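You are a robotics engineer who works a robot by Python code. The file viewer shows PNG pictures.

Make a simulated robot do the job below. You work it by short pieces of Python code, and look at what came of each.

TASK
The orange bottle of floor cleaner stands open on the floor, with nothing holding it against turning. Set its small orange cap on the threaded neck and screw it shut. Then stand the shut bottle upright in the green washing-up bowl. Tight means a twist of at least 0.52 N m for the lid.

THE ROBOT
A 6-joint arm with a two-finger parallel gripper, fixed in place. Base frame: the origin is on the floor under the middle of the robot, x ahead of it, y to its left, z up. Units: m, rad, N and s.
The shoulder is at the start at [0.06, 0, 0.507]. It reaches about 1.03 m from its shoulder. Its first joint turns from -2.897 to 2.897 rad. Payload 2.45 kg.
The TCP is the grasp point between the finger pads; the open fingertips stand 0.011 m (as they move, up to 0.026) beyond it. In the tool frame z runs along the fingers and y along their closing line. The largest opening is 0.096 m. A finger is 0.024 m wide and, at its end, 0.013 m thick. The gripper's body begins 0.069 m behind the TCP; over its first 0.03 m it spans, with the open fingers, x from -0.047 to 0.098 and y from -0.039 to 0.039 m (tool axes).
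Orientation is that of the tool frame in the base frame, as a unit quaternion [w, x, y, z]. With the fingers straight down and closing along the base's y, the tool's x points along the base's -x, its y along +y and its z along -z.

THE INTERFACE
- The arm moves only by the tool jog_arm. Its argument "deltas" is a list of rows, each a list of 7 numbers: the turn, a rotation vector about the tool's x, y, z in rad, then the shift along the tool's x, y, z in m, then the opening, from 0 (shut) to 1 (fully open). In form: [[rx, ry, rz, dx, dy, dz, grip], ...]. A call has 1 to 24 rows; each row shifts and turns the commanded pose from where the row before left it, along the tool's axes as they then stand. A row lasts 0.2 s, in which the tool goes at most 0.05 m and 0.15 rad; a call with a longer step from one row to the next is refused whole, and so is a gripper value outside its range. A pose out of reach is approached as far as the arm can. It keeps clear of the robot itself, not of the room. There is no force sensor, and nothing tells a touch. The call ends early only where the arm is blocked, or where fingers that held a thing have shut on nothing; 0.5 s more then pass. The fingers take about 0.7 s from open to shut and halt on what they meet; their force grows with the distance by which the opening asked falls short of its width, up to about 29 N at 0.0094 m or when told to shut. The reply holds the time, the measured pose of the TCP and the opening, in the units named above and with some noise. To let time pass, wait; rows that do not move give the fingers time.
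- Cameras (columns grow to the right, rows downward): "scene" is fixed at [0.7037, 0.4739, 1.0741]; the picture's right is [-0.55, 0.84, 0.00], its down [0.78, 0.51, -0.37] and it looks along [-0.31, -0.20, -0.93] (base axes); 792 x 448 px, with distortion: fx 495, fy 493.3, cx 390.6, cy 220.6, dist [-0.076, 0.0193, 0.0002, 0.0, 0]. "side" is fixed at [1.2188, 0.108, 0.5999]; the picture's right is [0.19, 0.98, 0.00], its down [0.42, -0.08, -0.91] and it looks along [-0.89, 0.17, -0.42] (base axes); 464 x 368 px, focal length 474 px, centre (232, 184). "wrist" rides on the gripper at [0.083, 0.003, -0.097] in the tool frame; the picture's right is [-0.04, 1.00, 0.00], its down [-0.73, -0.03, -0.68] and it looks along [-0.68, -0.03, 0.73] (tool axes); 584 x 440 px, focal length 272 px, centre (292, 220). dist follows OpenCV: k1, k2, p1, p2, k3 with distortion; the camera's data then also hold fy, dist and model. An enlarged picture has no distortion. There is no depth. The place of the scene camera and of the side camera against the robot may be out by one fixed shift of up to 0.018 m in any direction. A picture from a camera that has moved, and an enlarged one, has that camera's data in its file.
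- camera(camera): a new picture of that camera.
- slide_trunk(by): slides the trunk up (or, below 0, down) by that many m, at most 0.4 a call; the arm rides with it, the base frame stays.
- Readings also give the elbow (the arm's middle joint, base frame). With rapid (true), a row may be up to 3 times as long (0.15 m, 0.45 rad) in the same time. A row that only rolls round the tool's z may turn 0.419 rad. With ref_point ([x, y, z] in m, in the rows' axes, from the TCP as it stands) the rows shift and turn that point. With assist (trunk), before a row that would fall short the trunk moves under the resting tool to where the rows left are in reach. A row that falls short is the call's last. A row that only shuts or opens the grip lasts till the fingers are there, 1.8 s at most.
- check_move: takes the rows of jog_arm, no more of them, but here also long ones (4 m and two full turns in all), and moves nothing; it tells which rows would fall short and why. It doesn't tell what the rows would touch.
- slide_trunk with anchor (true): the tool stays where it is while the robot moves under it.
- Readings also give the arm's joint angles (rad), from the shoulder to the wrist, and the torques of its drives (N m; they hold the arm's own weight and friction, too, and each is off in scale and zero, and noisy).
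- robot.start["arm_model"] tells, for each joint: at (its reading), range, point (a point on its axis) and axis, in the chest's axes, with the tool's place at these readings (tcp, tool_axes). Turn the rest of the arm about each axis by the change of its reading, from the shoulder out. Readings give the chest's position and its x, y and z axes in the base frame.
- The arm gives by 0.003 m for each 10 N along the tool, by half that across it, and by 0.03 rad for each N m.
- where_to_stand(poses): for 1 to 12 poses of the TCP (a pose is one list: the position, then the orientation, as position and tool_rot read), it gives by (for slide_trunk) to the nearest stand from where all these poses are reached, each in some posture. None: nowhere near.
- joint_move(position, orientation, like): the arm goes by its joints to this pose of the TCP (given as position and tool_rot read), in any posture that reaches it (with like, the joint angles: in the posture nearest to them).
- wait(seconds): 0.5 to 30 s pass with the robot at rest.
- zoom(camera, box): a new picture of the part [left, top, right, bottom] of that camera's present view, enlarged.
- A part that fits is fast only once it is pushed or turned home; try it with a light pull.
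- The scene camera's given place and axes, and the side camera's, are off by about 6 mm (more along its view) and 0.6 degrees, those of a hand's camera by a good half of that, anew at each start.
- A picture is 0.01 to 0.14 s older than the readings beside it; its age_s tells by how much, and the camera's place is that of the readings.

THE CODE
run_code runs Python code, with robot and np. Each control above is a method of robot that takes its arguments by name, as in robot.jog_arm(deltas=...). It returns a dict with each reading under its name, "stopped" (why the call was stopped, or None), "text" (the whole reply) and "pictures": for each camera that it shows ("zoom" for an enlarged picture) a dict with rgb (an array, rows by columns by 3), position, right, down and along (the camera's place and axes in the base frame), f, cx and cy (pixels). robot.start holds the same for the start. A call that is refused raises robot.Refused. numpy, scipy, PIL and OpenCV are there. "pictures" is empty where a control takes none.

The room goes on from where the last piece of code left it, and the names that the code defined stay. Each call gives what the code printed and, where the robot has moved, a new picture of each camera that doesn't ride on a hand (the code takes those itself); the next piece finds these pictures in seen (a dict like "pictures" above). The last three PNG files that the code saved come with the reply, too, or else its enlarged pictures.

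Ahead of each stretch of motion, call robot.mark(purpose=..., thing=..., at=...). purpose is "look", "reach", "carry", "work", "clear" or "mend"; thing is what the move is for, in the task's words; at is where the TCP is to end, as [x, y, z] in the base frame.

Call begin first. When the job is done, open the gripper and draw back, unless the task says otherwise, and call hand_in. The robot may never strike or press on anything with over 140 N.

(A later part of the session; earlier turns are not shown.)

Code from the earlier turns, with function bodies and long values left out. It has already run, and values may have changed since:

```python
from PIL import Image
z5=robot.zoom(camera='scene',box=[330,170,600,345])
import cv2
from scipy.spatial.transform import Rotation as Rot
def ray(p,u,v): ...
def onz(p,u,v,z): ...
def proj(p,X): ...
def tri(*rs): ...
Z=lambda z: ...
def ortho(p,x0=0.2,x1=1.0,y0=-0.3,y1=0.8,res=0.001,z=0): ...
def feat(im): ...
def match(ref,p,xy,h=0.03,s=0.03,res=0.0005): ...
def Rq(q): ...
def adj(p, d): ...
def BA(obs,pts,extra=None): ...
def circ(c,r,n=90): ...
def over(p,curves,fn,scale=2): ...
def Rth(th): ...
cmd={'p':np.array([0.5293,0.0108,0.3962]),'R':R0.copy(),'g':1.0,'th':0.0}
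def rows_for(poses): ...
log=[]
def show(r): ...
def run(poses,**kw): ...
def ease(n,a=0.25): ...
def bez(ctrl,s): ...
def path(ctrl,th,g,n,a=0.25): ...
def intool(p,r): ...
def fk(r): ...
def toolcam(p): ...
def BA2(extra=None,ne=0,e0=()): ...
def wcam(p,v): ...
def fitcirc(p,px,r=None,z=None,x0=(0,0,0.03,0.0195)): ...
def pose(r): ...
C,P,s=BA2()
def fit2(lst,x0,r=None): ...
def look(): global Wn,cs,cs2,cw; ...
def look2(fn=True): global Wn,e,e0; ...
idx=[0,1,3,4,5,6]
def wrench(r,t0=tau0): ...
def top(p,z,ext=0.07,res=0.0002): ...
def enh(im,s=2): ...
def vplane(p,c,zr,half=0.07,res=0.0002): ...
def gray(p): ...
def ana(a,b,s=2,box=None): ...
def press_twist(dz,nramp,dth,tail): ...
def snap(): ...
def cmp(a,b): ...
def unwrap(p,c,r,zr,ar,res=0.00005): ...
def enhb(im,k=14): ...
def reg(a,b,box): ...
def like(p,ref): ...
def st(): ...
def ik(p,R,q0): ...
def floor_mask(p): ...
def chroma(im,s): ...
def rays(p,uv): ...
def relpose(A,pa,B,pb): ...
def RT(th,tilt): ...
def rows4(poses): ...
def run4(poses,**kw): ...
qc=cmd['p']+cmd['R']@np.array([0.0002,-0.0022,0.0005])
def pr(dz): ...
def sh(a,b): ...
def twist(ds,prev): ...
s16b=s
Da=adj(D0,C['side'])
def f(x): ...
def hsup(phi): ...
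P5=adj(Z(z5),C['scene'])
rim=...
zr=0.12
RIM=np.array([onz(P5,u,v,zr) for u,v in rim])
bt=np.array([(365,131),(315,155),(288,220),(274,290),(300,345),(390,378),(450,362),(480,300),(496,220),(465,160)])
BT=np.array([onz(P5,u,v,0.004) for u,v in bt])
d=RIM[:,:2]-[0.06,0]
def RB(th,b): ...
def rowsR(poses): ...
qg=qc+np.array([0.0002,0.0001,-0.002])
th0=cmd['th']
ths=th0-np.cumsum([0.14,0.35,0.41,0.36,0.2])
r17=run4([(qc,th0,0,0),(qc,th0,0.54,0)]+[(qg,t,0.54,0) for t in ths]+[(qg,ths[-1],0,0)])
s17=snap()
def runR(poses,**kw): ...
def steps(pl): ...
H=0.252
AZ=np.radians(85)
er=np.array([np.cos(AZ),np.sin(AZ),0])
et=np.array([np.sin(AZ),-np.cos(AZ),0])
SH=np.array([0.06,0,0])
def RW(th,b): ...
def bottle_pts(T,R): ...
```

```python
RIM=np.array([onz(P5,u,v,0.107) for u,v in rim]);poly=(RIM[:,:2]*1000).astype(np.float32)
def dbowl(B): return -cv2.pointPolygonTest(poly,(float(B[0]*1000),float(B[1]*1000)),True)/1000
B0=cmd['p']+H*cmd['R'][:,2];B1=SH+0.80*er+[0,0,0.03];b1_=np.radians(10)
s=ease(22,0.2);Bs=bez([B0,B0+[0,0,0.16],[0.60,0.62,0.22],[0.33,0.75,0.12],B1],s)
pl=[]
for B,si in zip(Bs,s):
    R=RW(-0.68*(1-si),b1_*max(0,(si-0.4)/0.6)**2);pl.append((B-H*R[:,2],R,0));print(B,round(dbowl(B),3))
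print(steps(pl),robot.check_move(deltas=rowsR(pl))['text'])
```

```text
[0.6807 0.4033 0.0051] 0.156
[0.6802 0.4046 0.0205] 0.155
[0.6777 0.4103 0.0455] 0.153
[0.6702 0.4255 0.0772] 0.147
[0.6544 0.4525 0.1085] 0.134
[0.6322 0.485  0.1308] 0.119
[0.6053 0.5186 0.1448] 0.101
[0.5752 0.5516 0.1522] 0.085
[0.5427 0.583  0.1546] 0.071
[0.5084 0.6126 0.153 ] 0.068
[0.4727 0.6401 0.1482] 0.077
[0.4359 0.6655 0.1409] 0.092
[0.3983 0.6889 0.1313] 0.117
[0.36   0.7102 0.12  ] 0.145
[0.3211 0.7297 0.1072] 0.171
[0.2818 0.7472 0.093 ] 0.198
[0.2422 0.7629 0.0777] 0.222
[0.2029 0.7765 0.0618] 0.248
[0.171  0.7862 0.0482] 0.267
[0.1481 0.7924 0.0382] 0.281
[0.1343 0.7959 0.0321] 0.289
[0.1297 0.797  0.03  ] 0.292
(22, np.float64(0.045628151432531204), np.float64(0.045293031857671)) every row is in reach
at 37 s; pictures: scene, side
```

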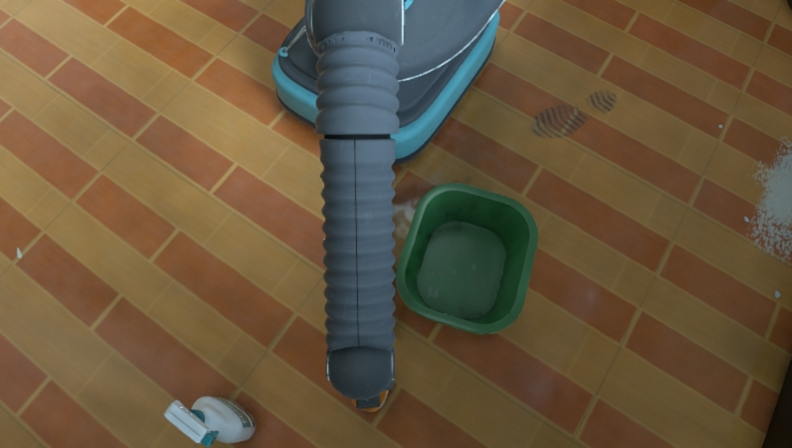

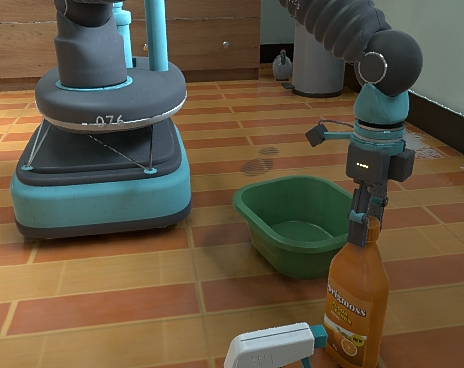

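```python
robot.mark(purpose='carry',thing='orange bottle of floor cleaner',at=[0.14,0.92,0.183])
r18=runR(pl);print(r18['text'])
def snapw(): return dict(k=Z(robot.zoom(camera='wrist',box=[225,145,345,250])),m=Z(robot.zoom(camera='wrist',box=[230,5,360,103])),W=robot.camera(camera='wrist')['pictures']['wrist'])
s18=snapw();over(s18['W'],[],'z0.png');Image.fromarray(ana(s17['k'],s18['k'])).save('z1.png')
x=Z(robot.zoom(camera='side',box=[290,60,464,200]));over(x,[],'z2.png')
```

```text
t 42.0 stop None pos [0.1252, 0.7534, 0.276] err mm [-0.7  0.  -2.2] rot err [-0.0004 -0.0025 -0.0042] w 0.0392 
  q [-1.484, 1.044, 0.0, 1.134, -0.003, 0.789, 1.484] tau [-0.12, -43.92, 2.08, -11.7, -0.52, -0.54, 0.17]
clock: 42.0
position: [0.1252, 0.7534, 0.276]
tool_rot: [0.009, -0.002, 0.996, 0.087]
grip_width: 0.0392
joint angles: [-1.484, 1.044, 0.0, 1.134, -0.003, 0.789, 1.484]
joint torques: [-0.12, -43.92, 2.08, -11.7, -0.52, -0.54, 0.17]
elbow: [0.0953, 0.3804, 0.6827]
joints allow a turn about the tool's z of: [1.396, -4.363]
trunk travel left (down, up): [-0.042, 0.108]
chest position: [0.0004, 0.0003, 0.508]
chest axes: [[1.0, -0.0001, 0.0], [0.0001, 1.0, -0.0008], [0.0, 0.0008, 1.0]]
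at 42 s; pictures: scene, side, z0.png, z1.png, z2.png
```

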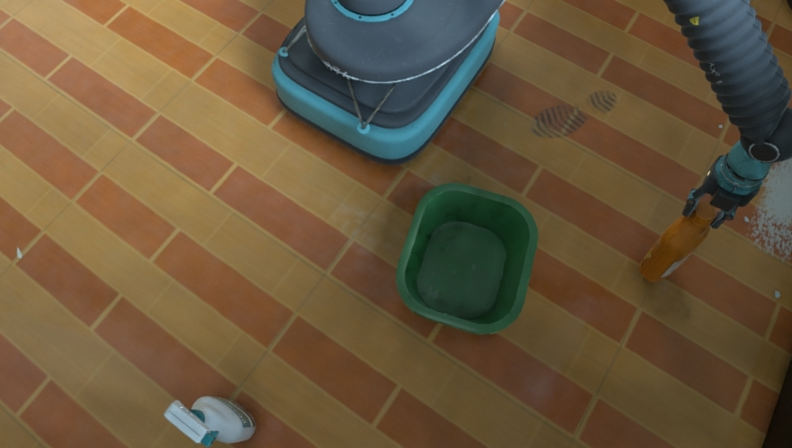

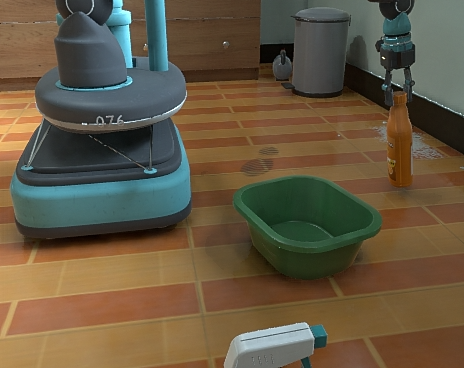

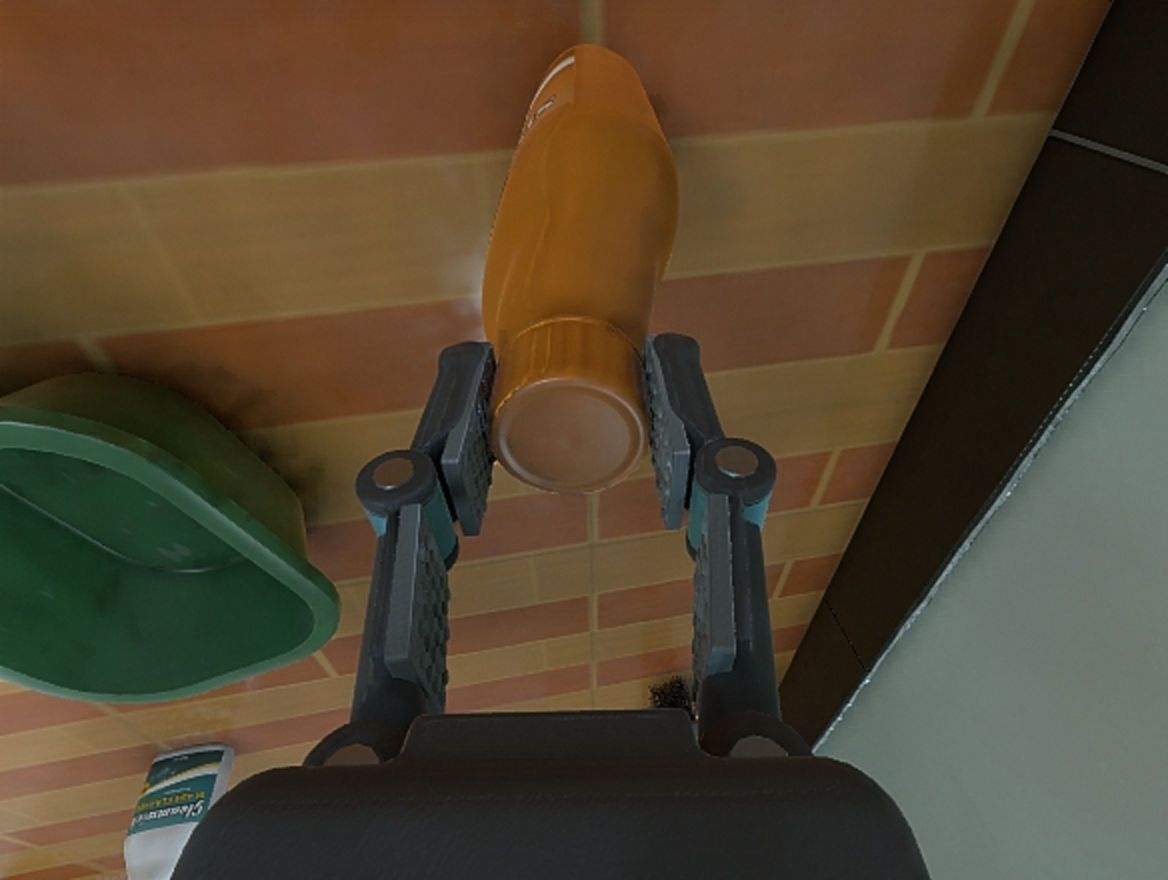

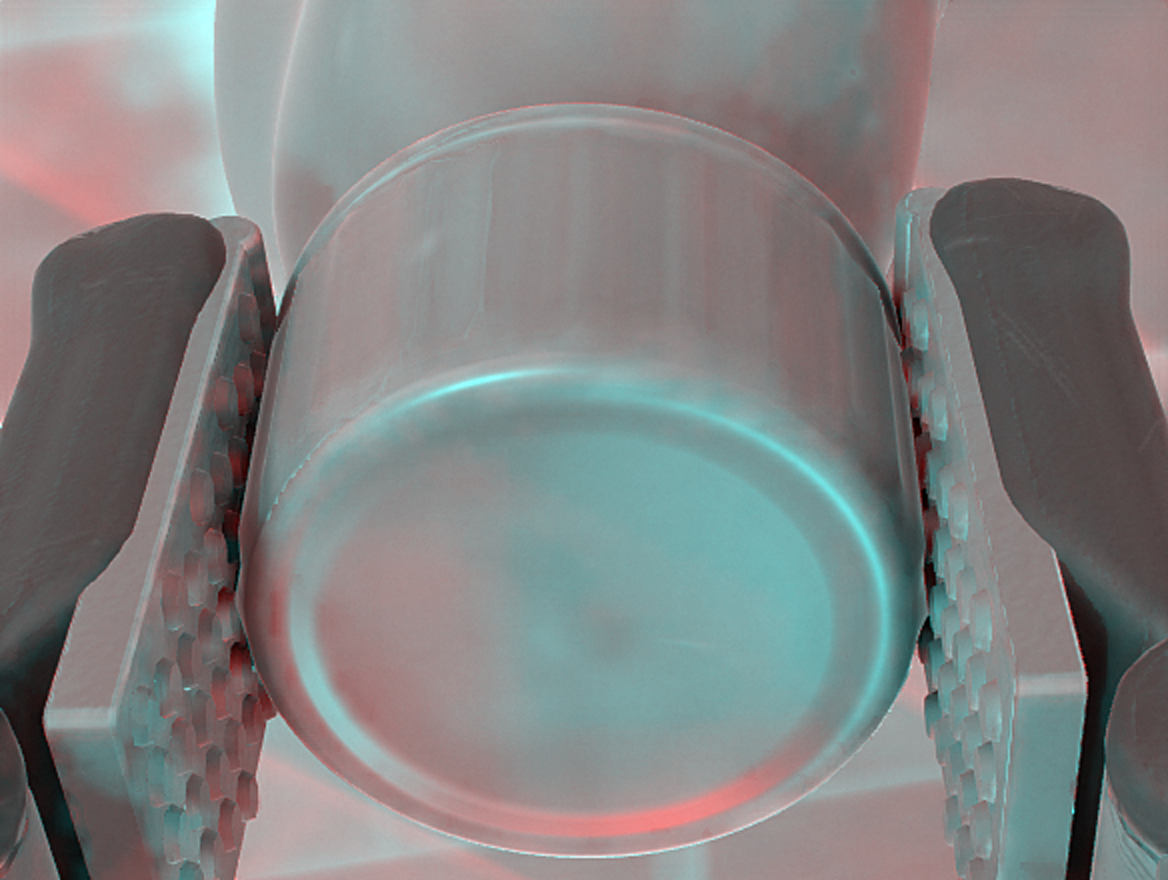

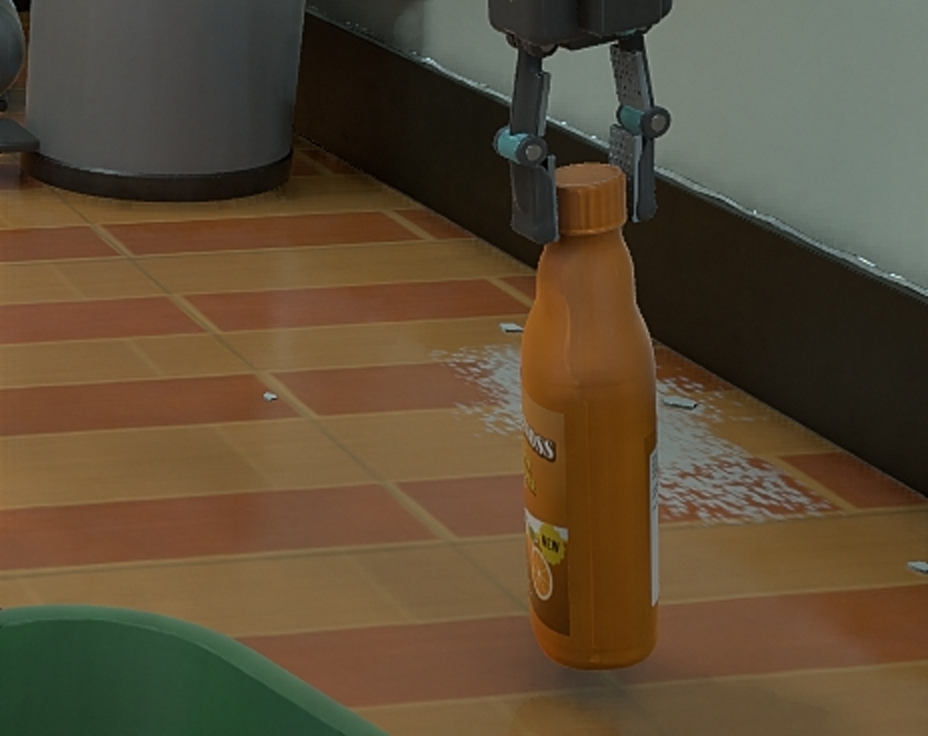

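```python
Wc=wcam(s18['W'],pose(r18))
for uv in((1110,5),(1052,118),(993,247),(940,350),(893,445),(826,592)): print(onz(Wc,uv[0]/2,uv[1]/2,0))
bw=np.radians(52);h=0.0355
def wedgeB(yw,back=0,up=0):
    y=yw-h*np.cos(bw);B=SH+er*(y/er[1]);B[2]=h*np.sin(bw)+up;return B-er*back
Bp=wedgeB(1.141,0.012,0.012);s=ease(11,0.25);pl=[]
for si in s:
    b=b1_+(bw-b1_)*si;B=B1+(Bp-B1)*si;B[2]=h*np.sin(b)+(0.024+(0.012-0.024)*si);R=RW(0,b);pl.append((B-H*R[:,2],R,0))
    print(B,pl[-1][0],ik(pl[-1][0],R,r18['joint angles']))
print(steps(pl),robot.check_move(deltas=rowsR(pl))['text'])
```

```text
[ 0.0868  1.1438 -0.    ]
[0.1491 1.1416 0.    ]
[0.2433 1.1453 0.    ]
[0.3439 1.1427 0.    ]
[0.469  1.1419 0.    ]
[0.776 1.15  0.   ]
[0.1303 0.8038 0.0305] [0.1262 0.7562 0.2779] [-1.4839  1.0426  0.      1.1381  0.0002  0.7703  1.4838]
[0.1321 0.8243 0.0314] [0.1269 0.7648 0.2762] [-1.4839  1.0437  0.      1.1477  0.0002  0.7111  1.4838]
[0.1351 0.8581 0.0328] [0.1282 0.7794 0.2721] [-1.4839  1.0508  0.      1.1594  0.0002  0.6125  1.4839]
[0.1384 0.8957 0.0343] [0.1297 0.7961 0.2656] [-1.4839  1.0673  0.      1.1647  0.0001  0.5019  1.4839]
[0.1417 0.9333 0.0356] [0.1312 0.8137 0.2572] [-1.4839  1.0937  0.      1.1591  0.      0.3922  1.484 ]
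[0.1449 0.9709 0.0369] [0.1328 0.8321 0.2469] [-1.4839  1.1312  0.      1.1397 -0.0001  0.2853  1.4841]
[0.1482 1.0085 0.038 ] [0.1345 0.8517 0.2348] [-1.4839  1.1808  0.      1.1027 -0.0003  0.1839  1.4843]
[0.1515 1.0461 0.0389] [0.1363 0.8726 0.221 ] [-1.4839  1.2443  0.      1.0427 -0.0011  0.0914  1.4851]
[0.1545 1.0798 0.0396] [0.1381 0.8924 0.2072] [-1.4839  1.3156  0.      0.9629 -0.0063  0.0202  1.4903]
[0.1563 1.1004 0.0399] [0.1392 0.9051 0.1982] [-1.4839  1.3673  0.      0.898   0.0097 -0.015   1.4743]
[0.1569 1.1072 0.04  ] [0.1396 0.9094 0.1951] [-1.4839  1.3863  0.      0.8728  0.006  -0.025   1.478 ]
(11, np.float64(0.08885311648901235), np.float64(0.025057021593756907)) every row is in reach
at 42 s; pictures: scene, side
```

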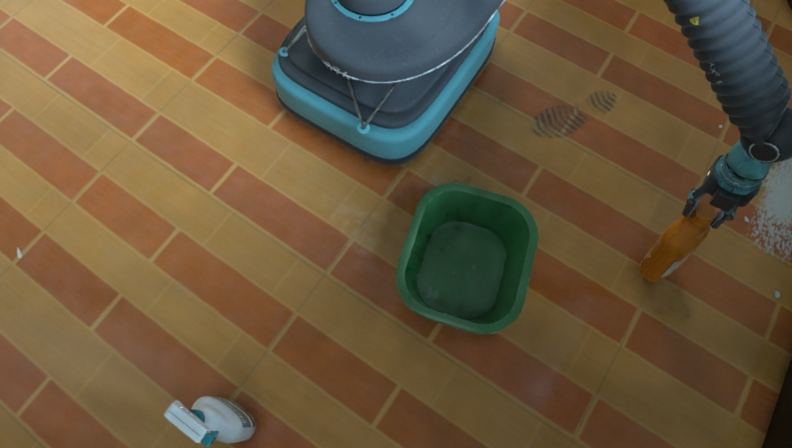

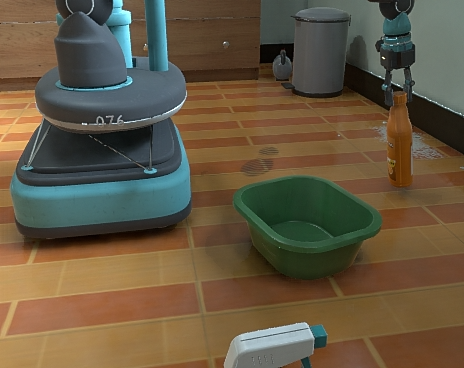

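```python
for dt in(0,-0.04):
  for bd in(45,47,49,51):
    bw=np.radians(bd);R=RW(0,bw);o=[]
    for a in((1.143,0.012,0.012),(1.143,0,0),(1.143,-0.008,-0.007),(1.158,-0.008,-0.007)):
        T=wedgeB(*a)-H*R[:,2]-[0,0,dt];d=np.linalg.norm(T-0.2216*R[:,2]-[0.06,0,0.5074])
        o.append((round(d,3),)+(tuple(np.round(ik(T,R,[-1.484,1.4,0,0.75,0,0.15,1.484])[[3,5]],2)) if d<0.802 else ()))
    print(dt,bd,[[float(v) for v in t] for t in o])
```

```text
0 45 [[0.787, 0.61, 0.29], [0.801, 0.37, 0.41], [0.81], [0.825]]
0 47 [[0.779, 0.7, 0.2], [0.793, 0.53, 0.27], [0.802, 0.34, 0.37], [0.817]]
0 49 [[0.771, 0.78, 0.11], [0.785, 0.63, 0.17], [0.795, 0.51, 0.23], [0.809]]
0 51 [[0.764, 0.83, 0.02], [0.778, 0.71, 0.08], [0.788, 0.6, 0.13], [0.802]]
-0.04 45 [[0.781, 0.68, 0.31], [0.795, 0.5, 0.39], [0.803], [0.818]]
-0.04 47 [[0.772, 0.76, 0.21], [0.786, 0.63, 0.27], [0.795, 0.5, 0.33], [0.81]]
-0.04 49 [[0.764, 0.84, 0.13], [0.777, 0.71, 0.18], [0.787, 0.62, 0.22], [0.801, 0.36, 0.36]]
-0.04 51 [[0.756, 0.89, 0.04], [0.77, 0.78, 0.09], [0.779, 0.7, 0.13], [0.794, 0.51, 0.22]]
at 42 s; pictures: none, as the robot has not moved
```

```python
bw=np.radians(49.3)
Bp=wedgeB(1.143,0.012,0.012);s=ease(11,0.25);pl=[]
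for si in s:
    b=b1_+(bw-b1_)*si;B=B1+(Bp-B1)*si;B[2]=h*np.sin(b)+(0.024+(0.012-0.024)*si);R=RW(0,b);pl.append((B-H*R[:,2],R,0))
robot.mark(purpose='carry',thing='orange bottle of floor cleaner',at=[float(v) for v in wedgeB(1.143)-H*R[:,2]])
r19=runR(pl);s19=snapw();print(fk(r19)[0])
def sc(): return Z(robot.zoom(camera='scene',box=[692,300,792,375]))
s19['s']=sc();over(s19['W'],[],'z0.png');over(s19['m'],[],'z1.png')
def bright(p,fn,k=1.8,s=1): Image.fromarray(cv2.resize(np.clip(p['rgb']*float(k),0,255).astype(np.uint8),None,fx=s,fy=s,interpolation=cv2.INTER_CUBIC)).save(fn)
bright(s19['s'],'z2.png',2,1.5);print(reg(s18['m'],s19['m'],(140,95,280,290)))
```

```text
t 45.6 stop None pos [0.1404, 0.918, 0.1978] err mm [ 0.1  0.4 -5.4] rot err [ 0.0035  0.0024 -0.0035] w 0.0392 
  q [-1.484, 1.391, 0.0, 0.808, 0.028, 0.079, 1.454] tau [0.11, -49.09, 1.71, -15.06, -0.58, -2.72, 0.27]
[0.14   0.9203 0.2051]
[-3.42  3.48  0.96]
at 46 s; pictures: scene, side, z0.png, z1.png, z2.png
```

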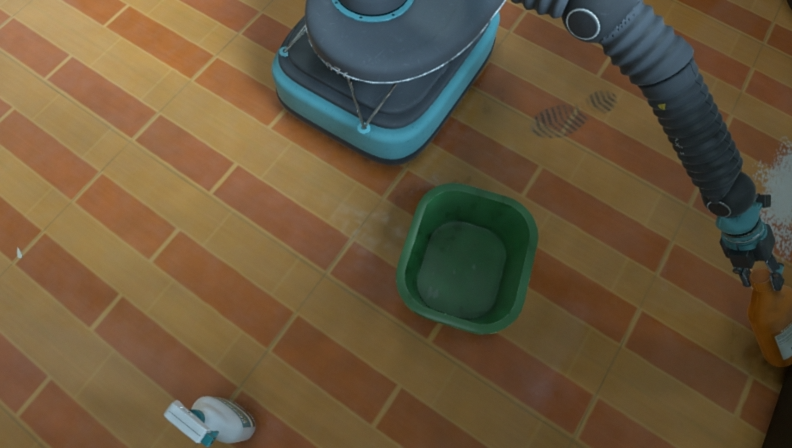

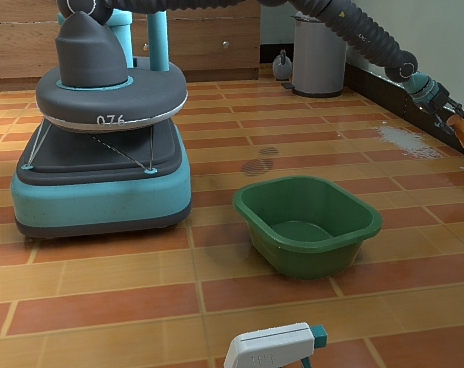

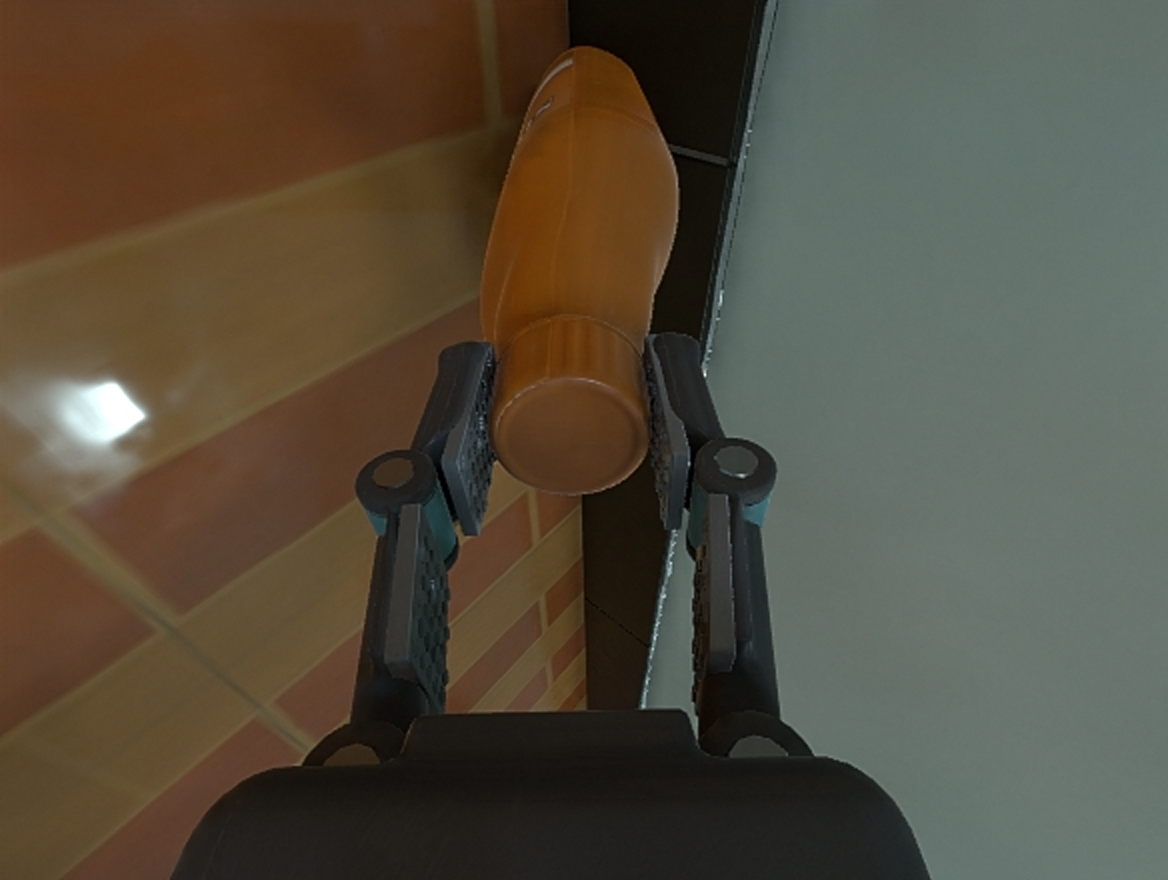

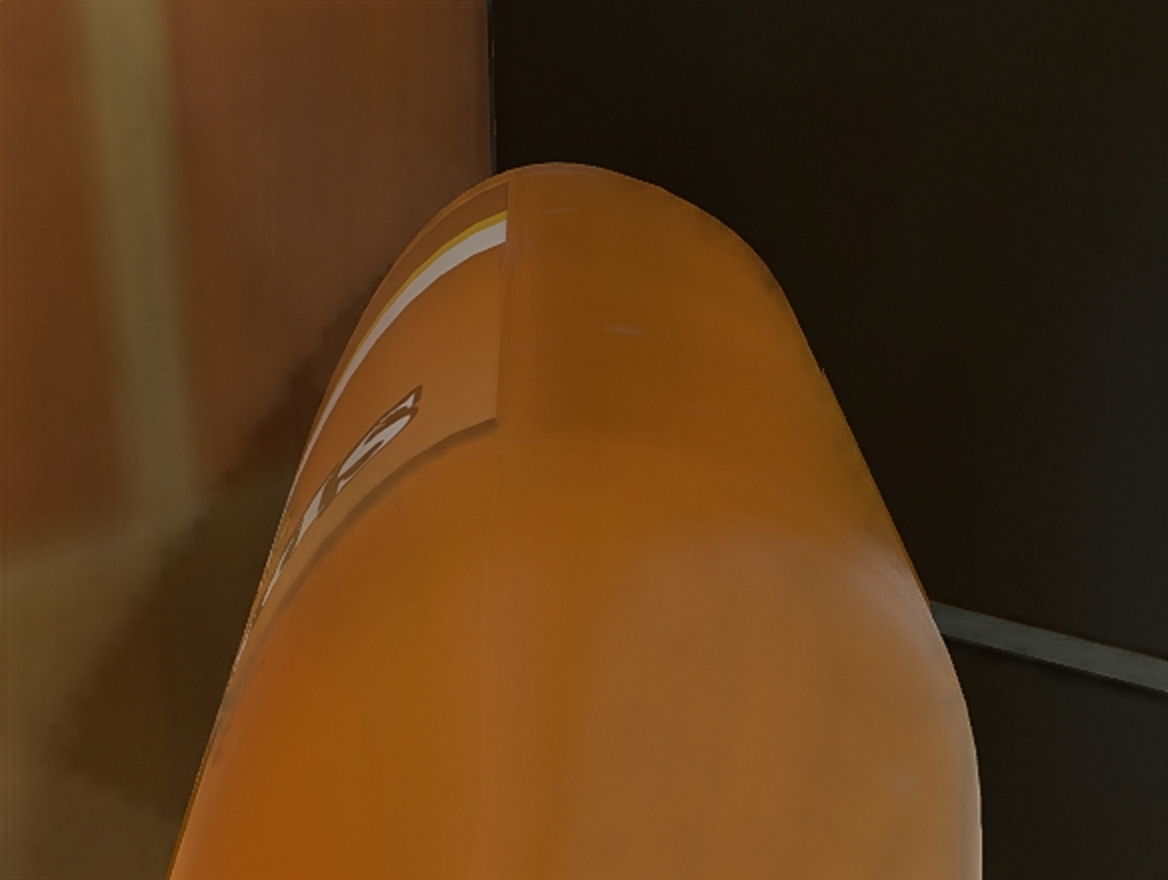

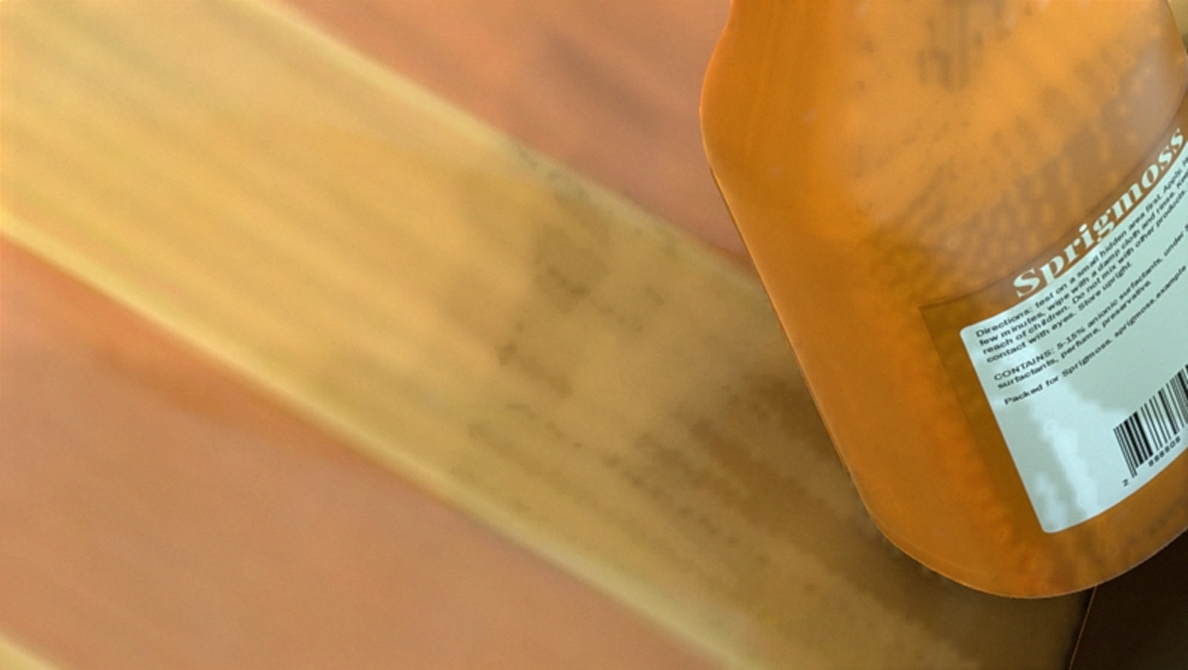

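```python
def rp(r): return (np.array(r['position']),Rq(r['tool_rot']))
Wc=wcam(s19['W'],rp(r19))
for uv in((569,2),(583,495),(494,124)): print(onz(Wc,uv[0]/2,uv[1]/2,0))
print(onz(wcam(s18['W'],rp(r18)),978/2,119/2,0),r19['chest position'],r19['chest axes'])
def foot(T,R,phi=np.radians(17),Hh=None):
    t=np.linspace(0,2*np.pi,120);nn=2.75;a=0.049*np.sign(np.cos(t))*abs(np.cos(t))**(2/nn);b=0.030*np.sign(np.sin(t))*abs(np.sin(t))**(2/nn)
    X=np.c_[a*np.cos(phi)-b*np.sin(phi),a*np.sin(phi)+b*np.cos(phi),np.full(120,(Hh or H)-0.001)]
    return T+X@R.T
F=foot(*rp(r19));print('gaps floor, skirting',F[:,2].min(),1.143-F[:,1].max())
q=adj(s19['s'],C['scene']);q['rgb']=np.clip(q['rgb']*1.8,0,255).astype(np.uint8);over(q,[F,np.c_[np.linspace(0,0.4,200),np.full(200,1.143),np.zeros(200)]],'z0.png',1)
over(wcam(s19['m'],rp(r19)),[F,np.c_[np.linspace(0,0.4,200),np.full(200,1.143),np.zeros(200)]],'z1.png',1)
```

```text
[0.097  1.1405 0.    ]
[0.5436 1.1453 0.    ]
[0.1439 1.0758 0.    ]
[0.1439 1.0811 0.    ] [0.0007, 0.0047, 0.5071] [[1.0, 0.0, -0.0001], [0.0, 1.0, -0.0075], [0.0001, 0.0075, 1.0]]
gaps floor, skirting 0.008685722984882988 0.012753639249914572
at 46 s; pictures: z0.png, z1.png
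```

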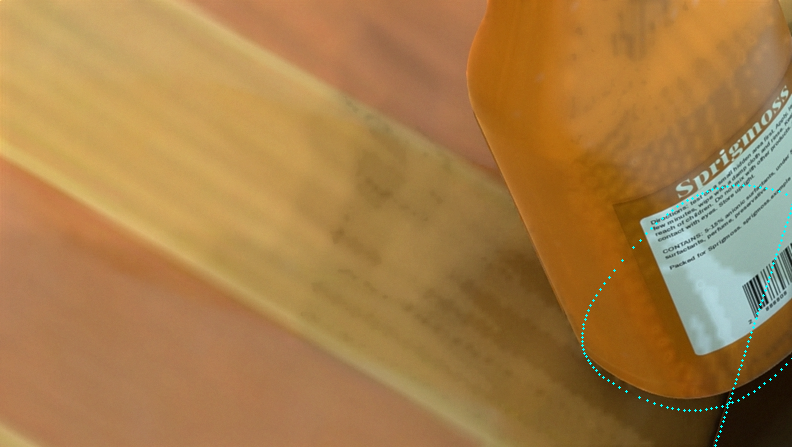

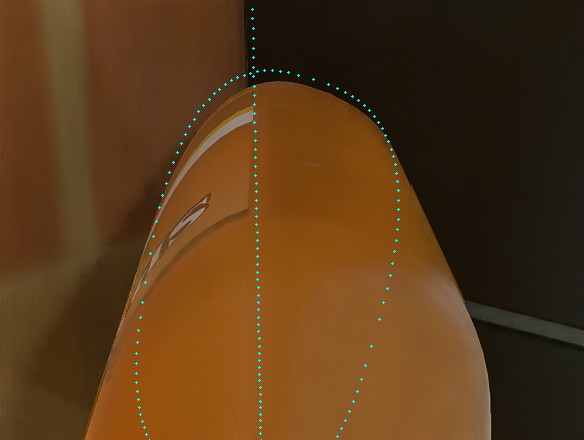

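```python
T0=cmd['p'].copy();T1=T0+er*0.018-np.array([0,0,0.017])
robot.mark(purpose='carry',thing='orange bottle of floor cleaner',at=[float(v) for v in T1])
r20=runR([(T0+(T1-T0)*si,cmd['R'],0) for si in ease(4)])
def info(r):
    F=foot(*rp(r));print('dtau',np.round(np.array(r['joint torques'])-r19['joint torques'],2)[idx],'chest',r['chest position'],r['chest axes'][2],'gaps',round(F[:,2].min(),4),round(1.143-F[:,1].max(),4))
info(r20);s20=snapw();s20['s']=sc();over(s20['W'],[],'z0.png');bright(s20['m'],'z1.png',2,2);bright(s20['s'],'z2.png',2,1.5);print(reg(s18['m'],s20['m'],(140,95,280,290)))
```

```text
t 47.1 stop None pos [0.1407, 0.9324, 0.1874] err mm [-1.1 -3.1  1.2] rot err [ 0.0008  0.0023 -0.0034] w 0.0392 
  q [-1.484, 1.503, 0.0, 0.611, 0.019, 0.168, 1.461] tau [-0.1, -42.25, 1.54, -14.08, -0.38, -3.1, 0.12]
dtau [-0.21  6.84  0.98  0.2  -0.38 -0.15] chest [-0.0003, -0.0002, 0.5063] [-0.0001, 0.0001, 1.0] gaps -0.0013 -0.002
[-8.06  7.07  0.91]
at 47 s; pictures: scene, side, z0.png, z1.png, z2.png
```

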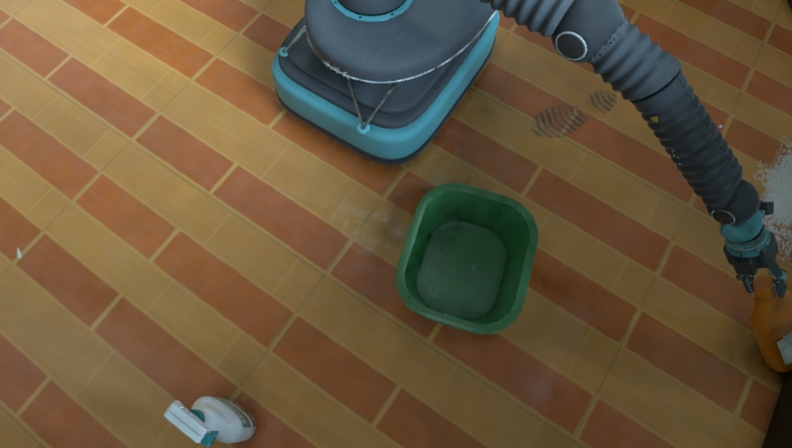

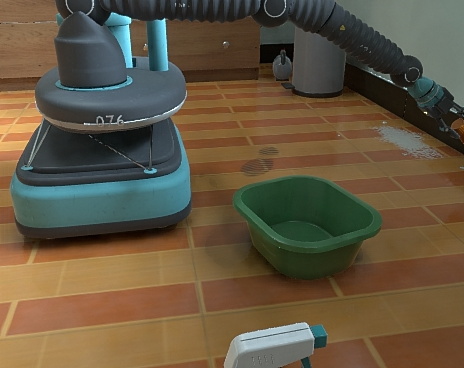

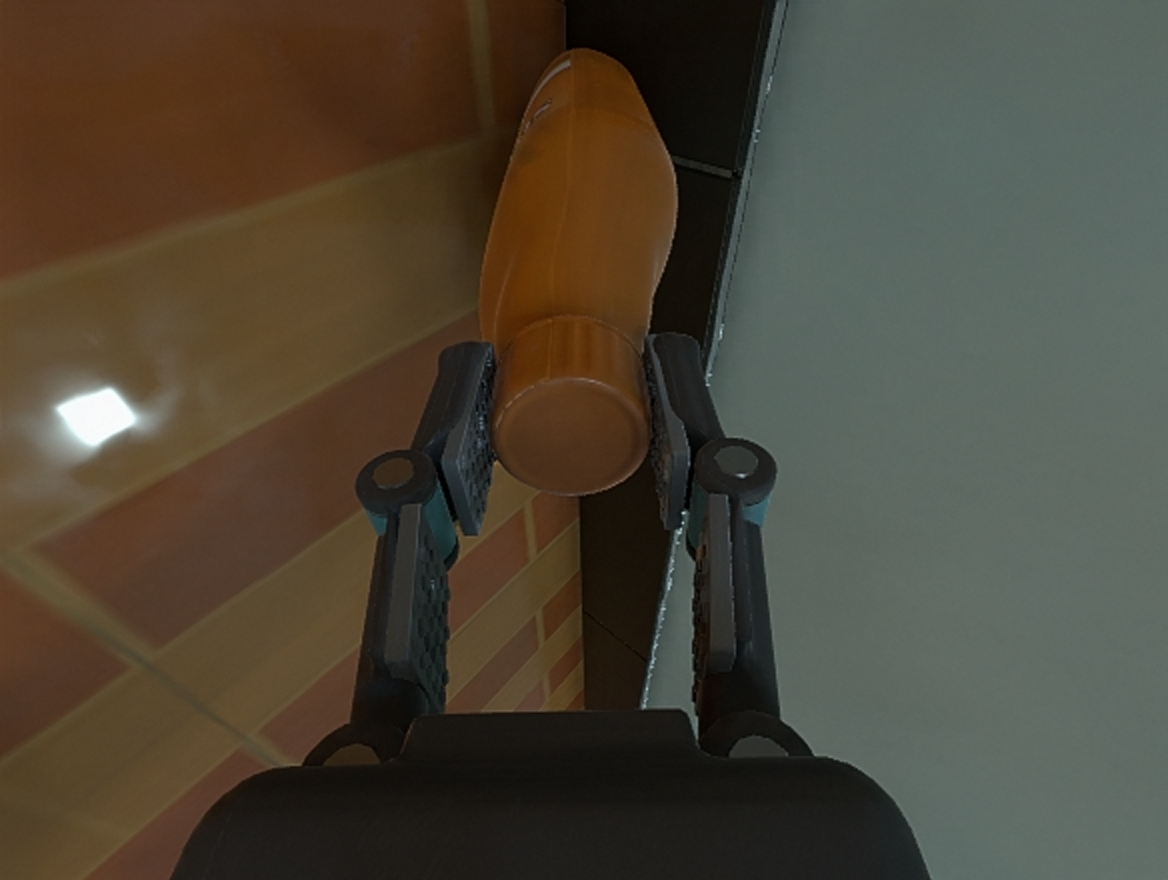

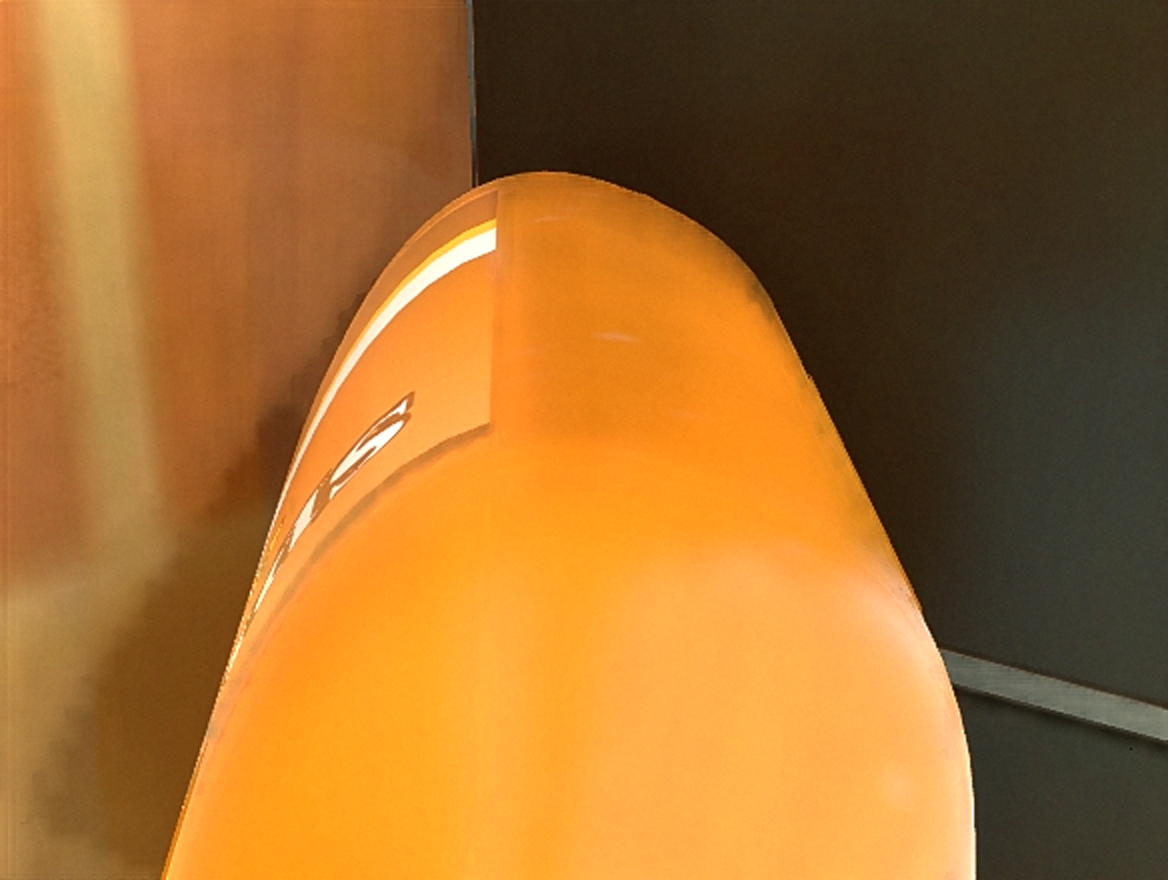

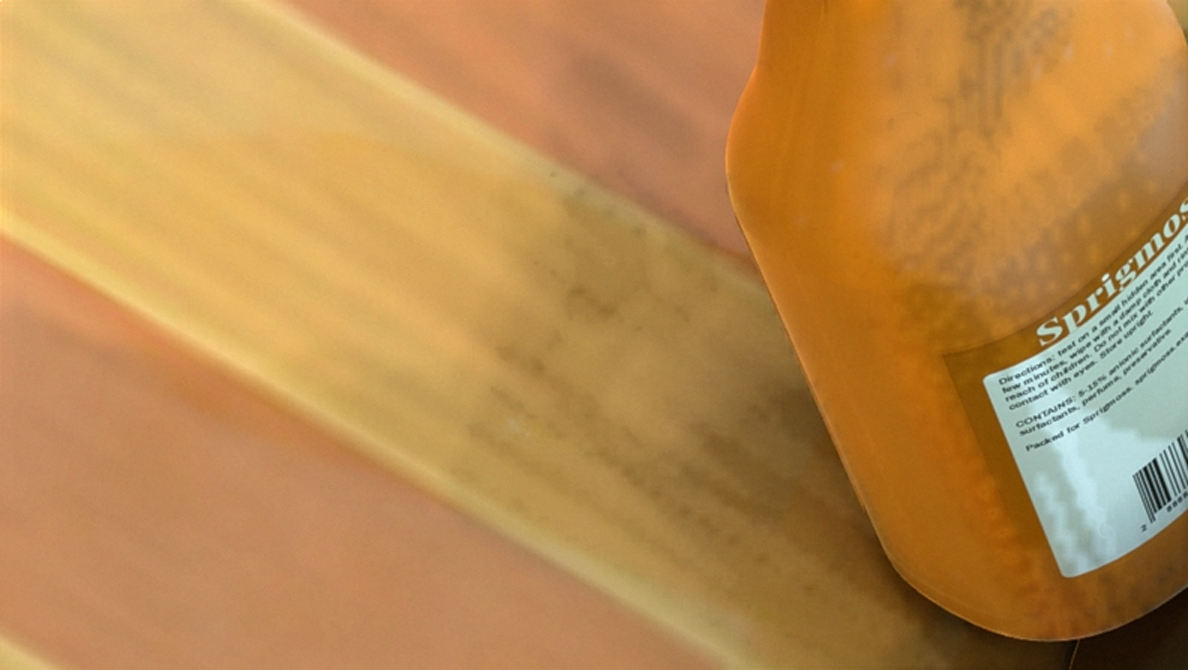

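```python
T2=cmd['p']-er*0.001-np.array([0,0,0.0025])
robot.mark(purpose='work',thing='small orange cap',at=[float(v) for v in T2])
r21=runR([(T2,RW(t,bw),0) for t in(0.05,0.13,0.21,0.29)]);thw=0.29
def after(r,prev):
    info(r);s=snapw();s['s']=sc()
    Image.fromarray(cv2.resize(np.hstack([enhb(p['k']['rgb'],10) for p in(prev,s)]),None,fx=1.5,fy=1.5,interpolation=cv2.INTER_CUBIC)).save('z0.png')
    over(s['W'],[],'z1.png');bright(s['s'],'z2.png',2,1);return s
s21=after(r21,s20)
```

```text
t 48.3 stop None pos [0.142, 0.9323, 0.1881] err mm [ 0.2 -2.2  4.4] rot err [-0.0162 -0.0005 -0.0325] w 0.0392 
  q [-1.484, 1.499, 0.0, 0.621, -0.012, 0.143, 1.754] tau [-0.59, -40.35, 1.36, -11.3, 0.41, -1.99, 0.62]
dtau [-0.7   8.74  3.76  0.99  0.73  0.35] chest [-0.0003, -0.0003, 0.506] [-0.0001, -0.0002, 1.0] gaps -0.0017 -0.0077
at 48 s; pictures: scene, side, z0.png, z1.png, z2.png
```

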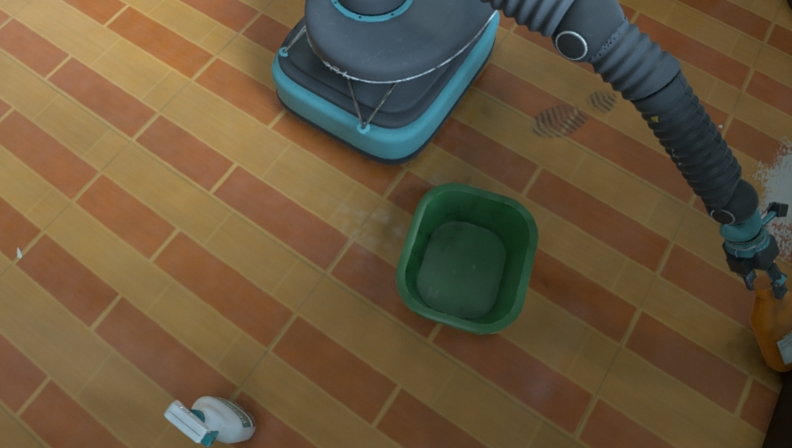

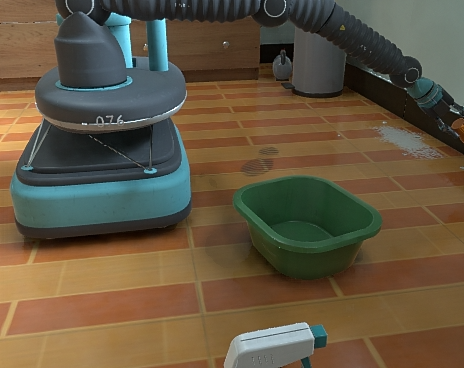

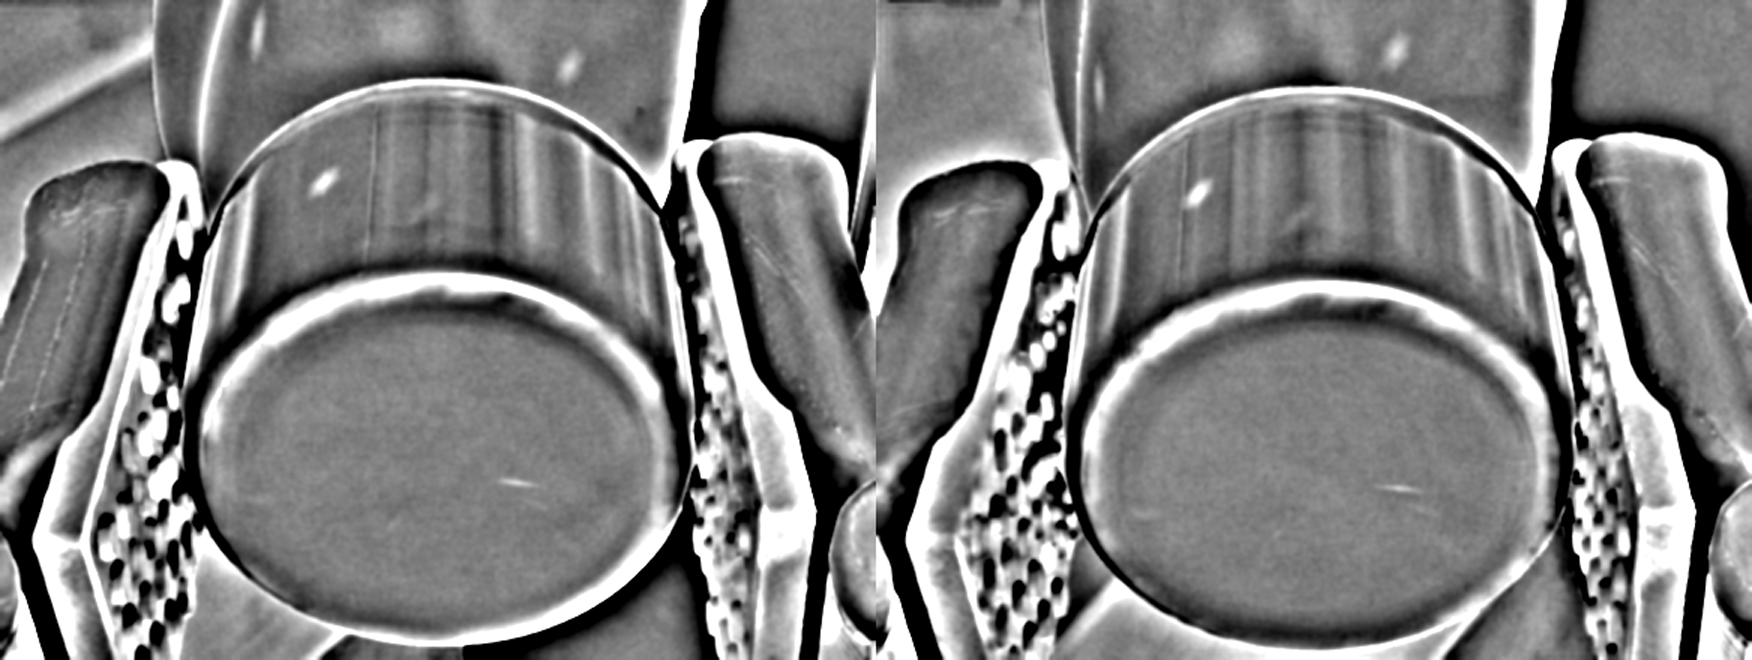

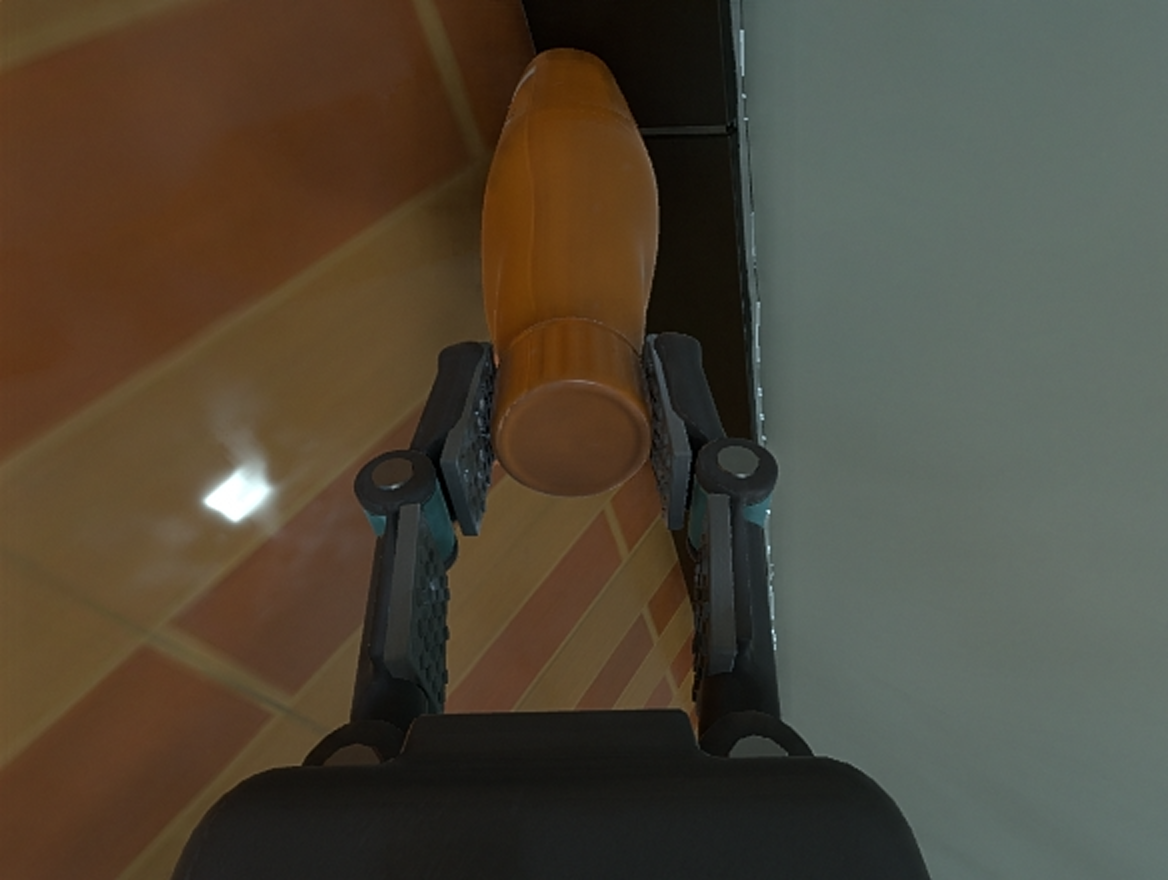

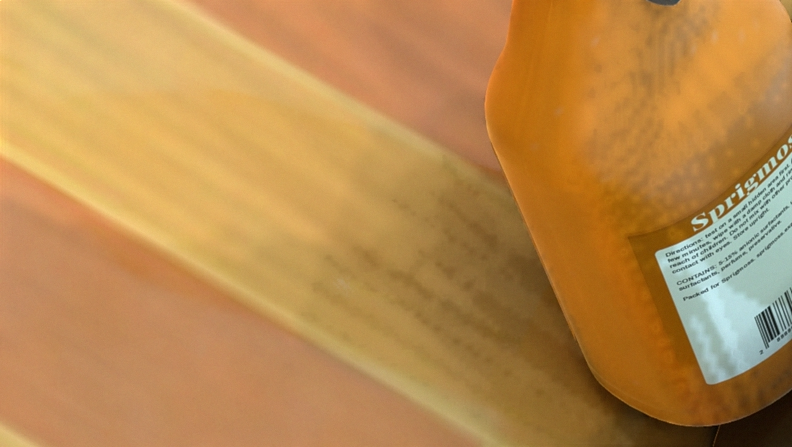

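```python
r22=runR([(T2,RW(t,bw),0) for t in(0.37,0.45,0.53)]);thw=0.53
s22=after(r22,s21)
```

```text
t 49.2 stop None pos [0.1434, 0.9316, 0.1881] err mm [ 1.6 -2.9  4.4] rot err [-0.0246  0.0061 -0.0267] w 0.0394 
  q [-1.484, 1.496, 0.0, 0.632, -0.045, 0.127, 2.032] tau [-1.53, -39.65, 1.66, -10.04, 0.19, -1.67, 0.63]
dtau [-1.64  9.44  5.02  0.77  1.05  0.36] chest [-0.0003, -0.0003, 0.5061] [-0.0001, -0.0002, 1.0] gaps -0.0039 -0.0109
at 49 s; pictures: scene, side, z0.png, z1.png, z2.png
```

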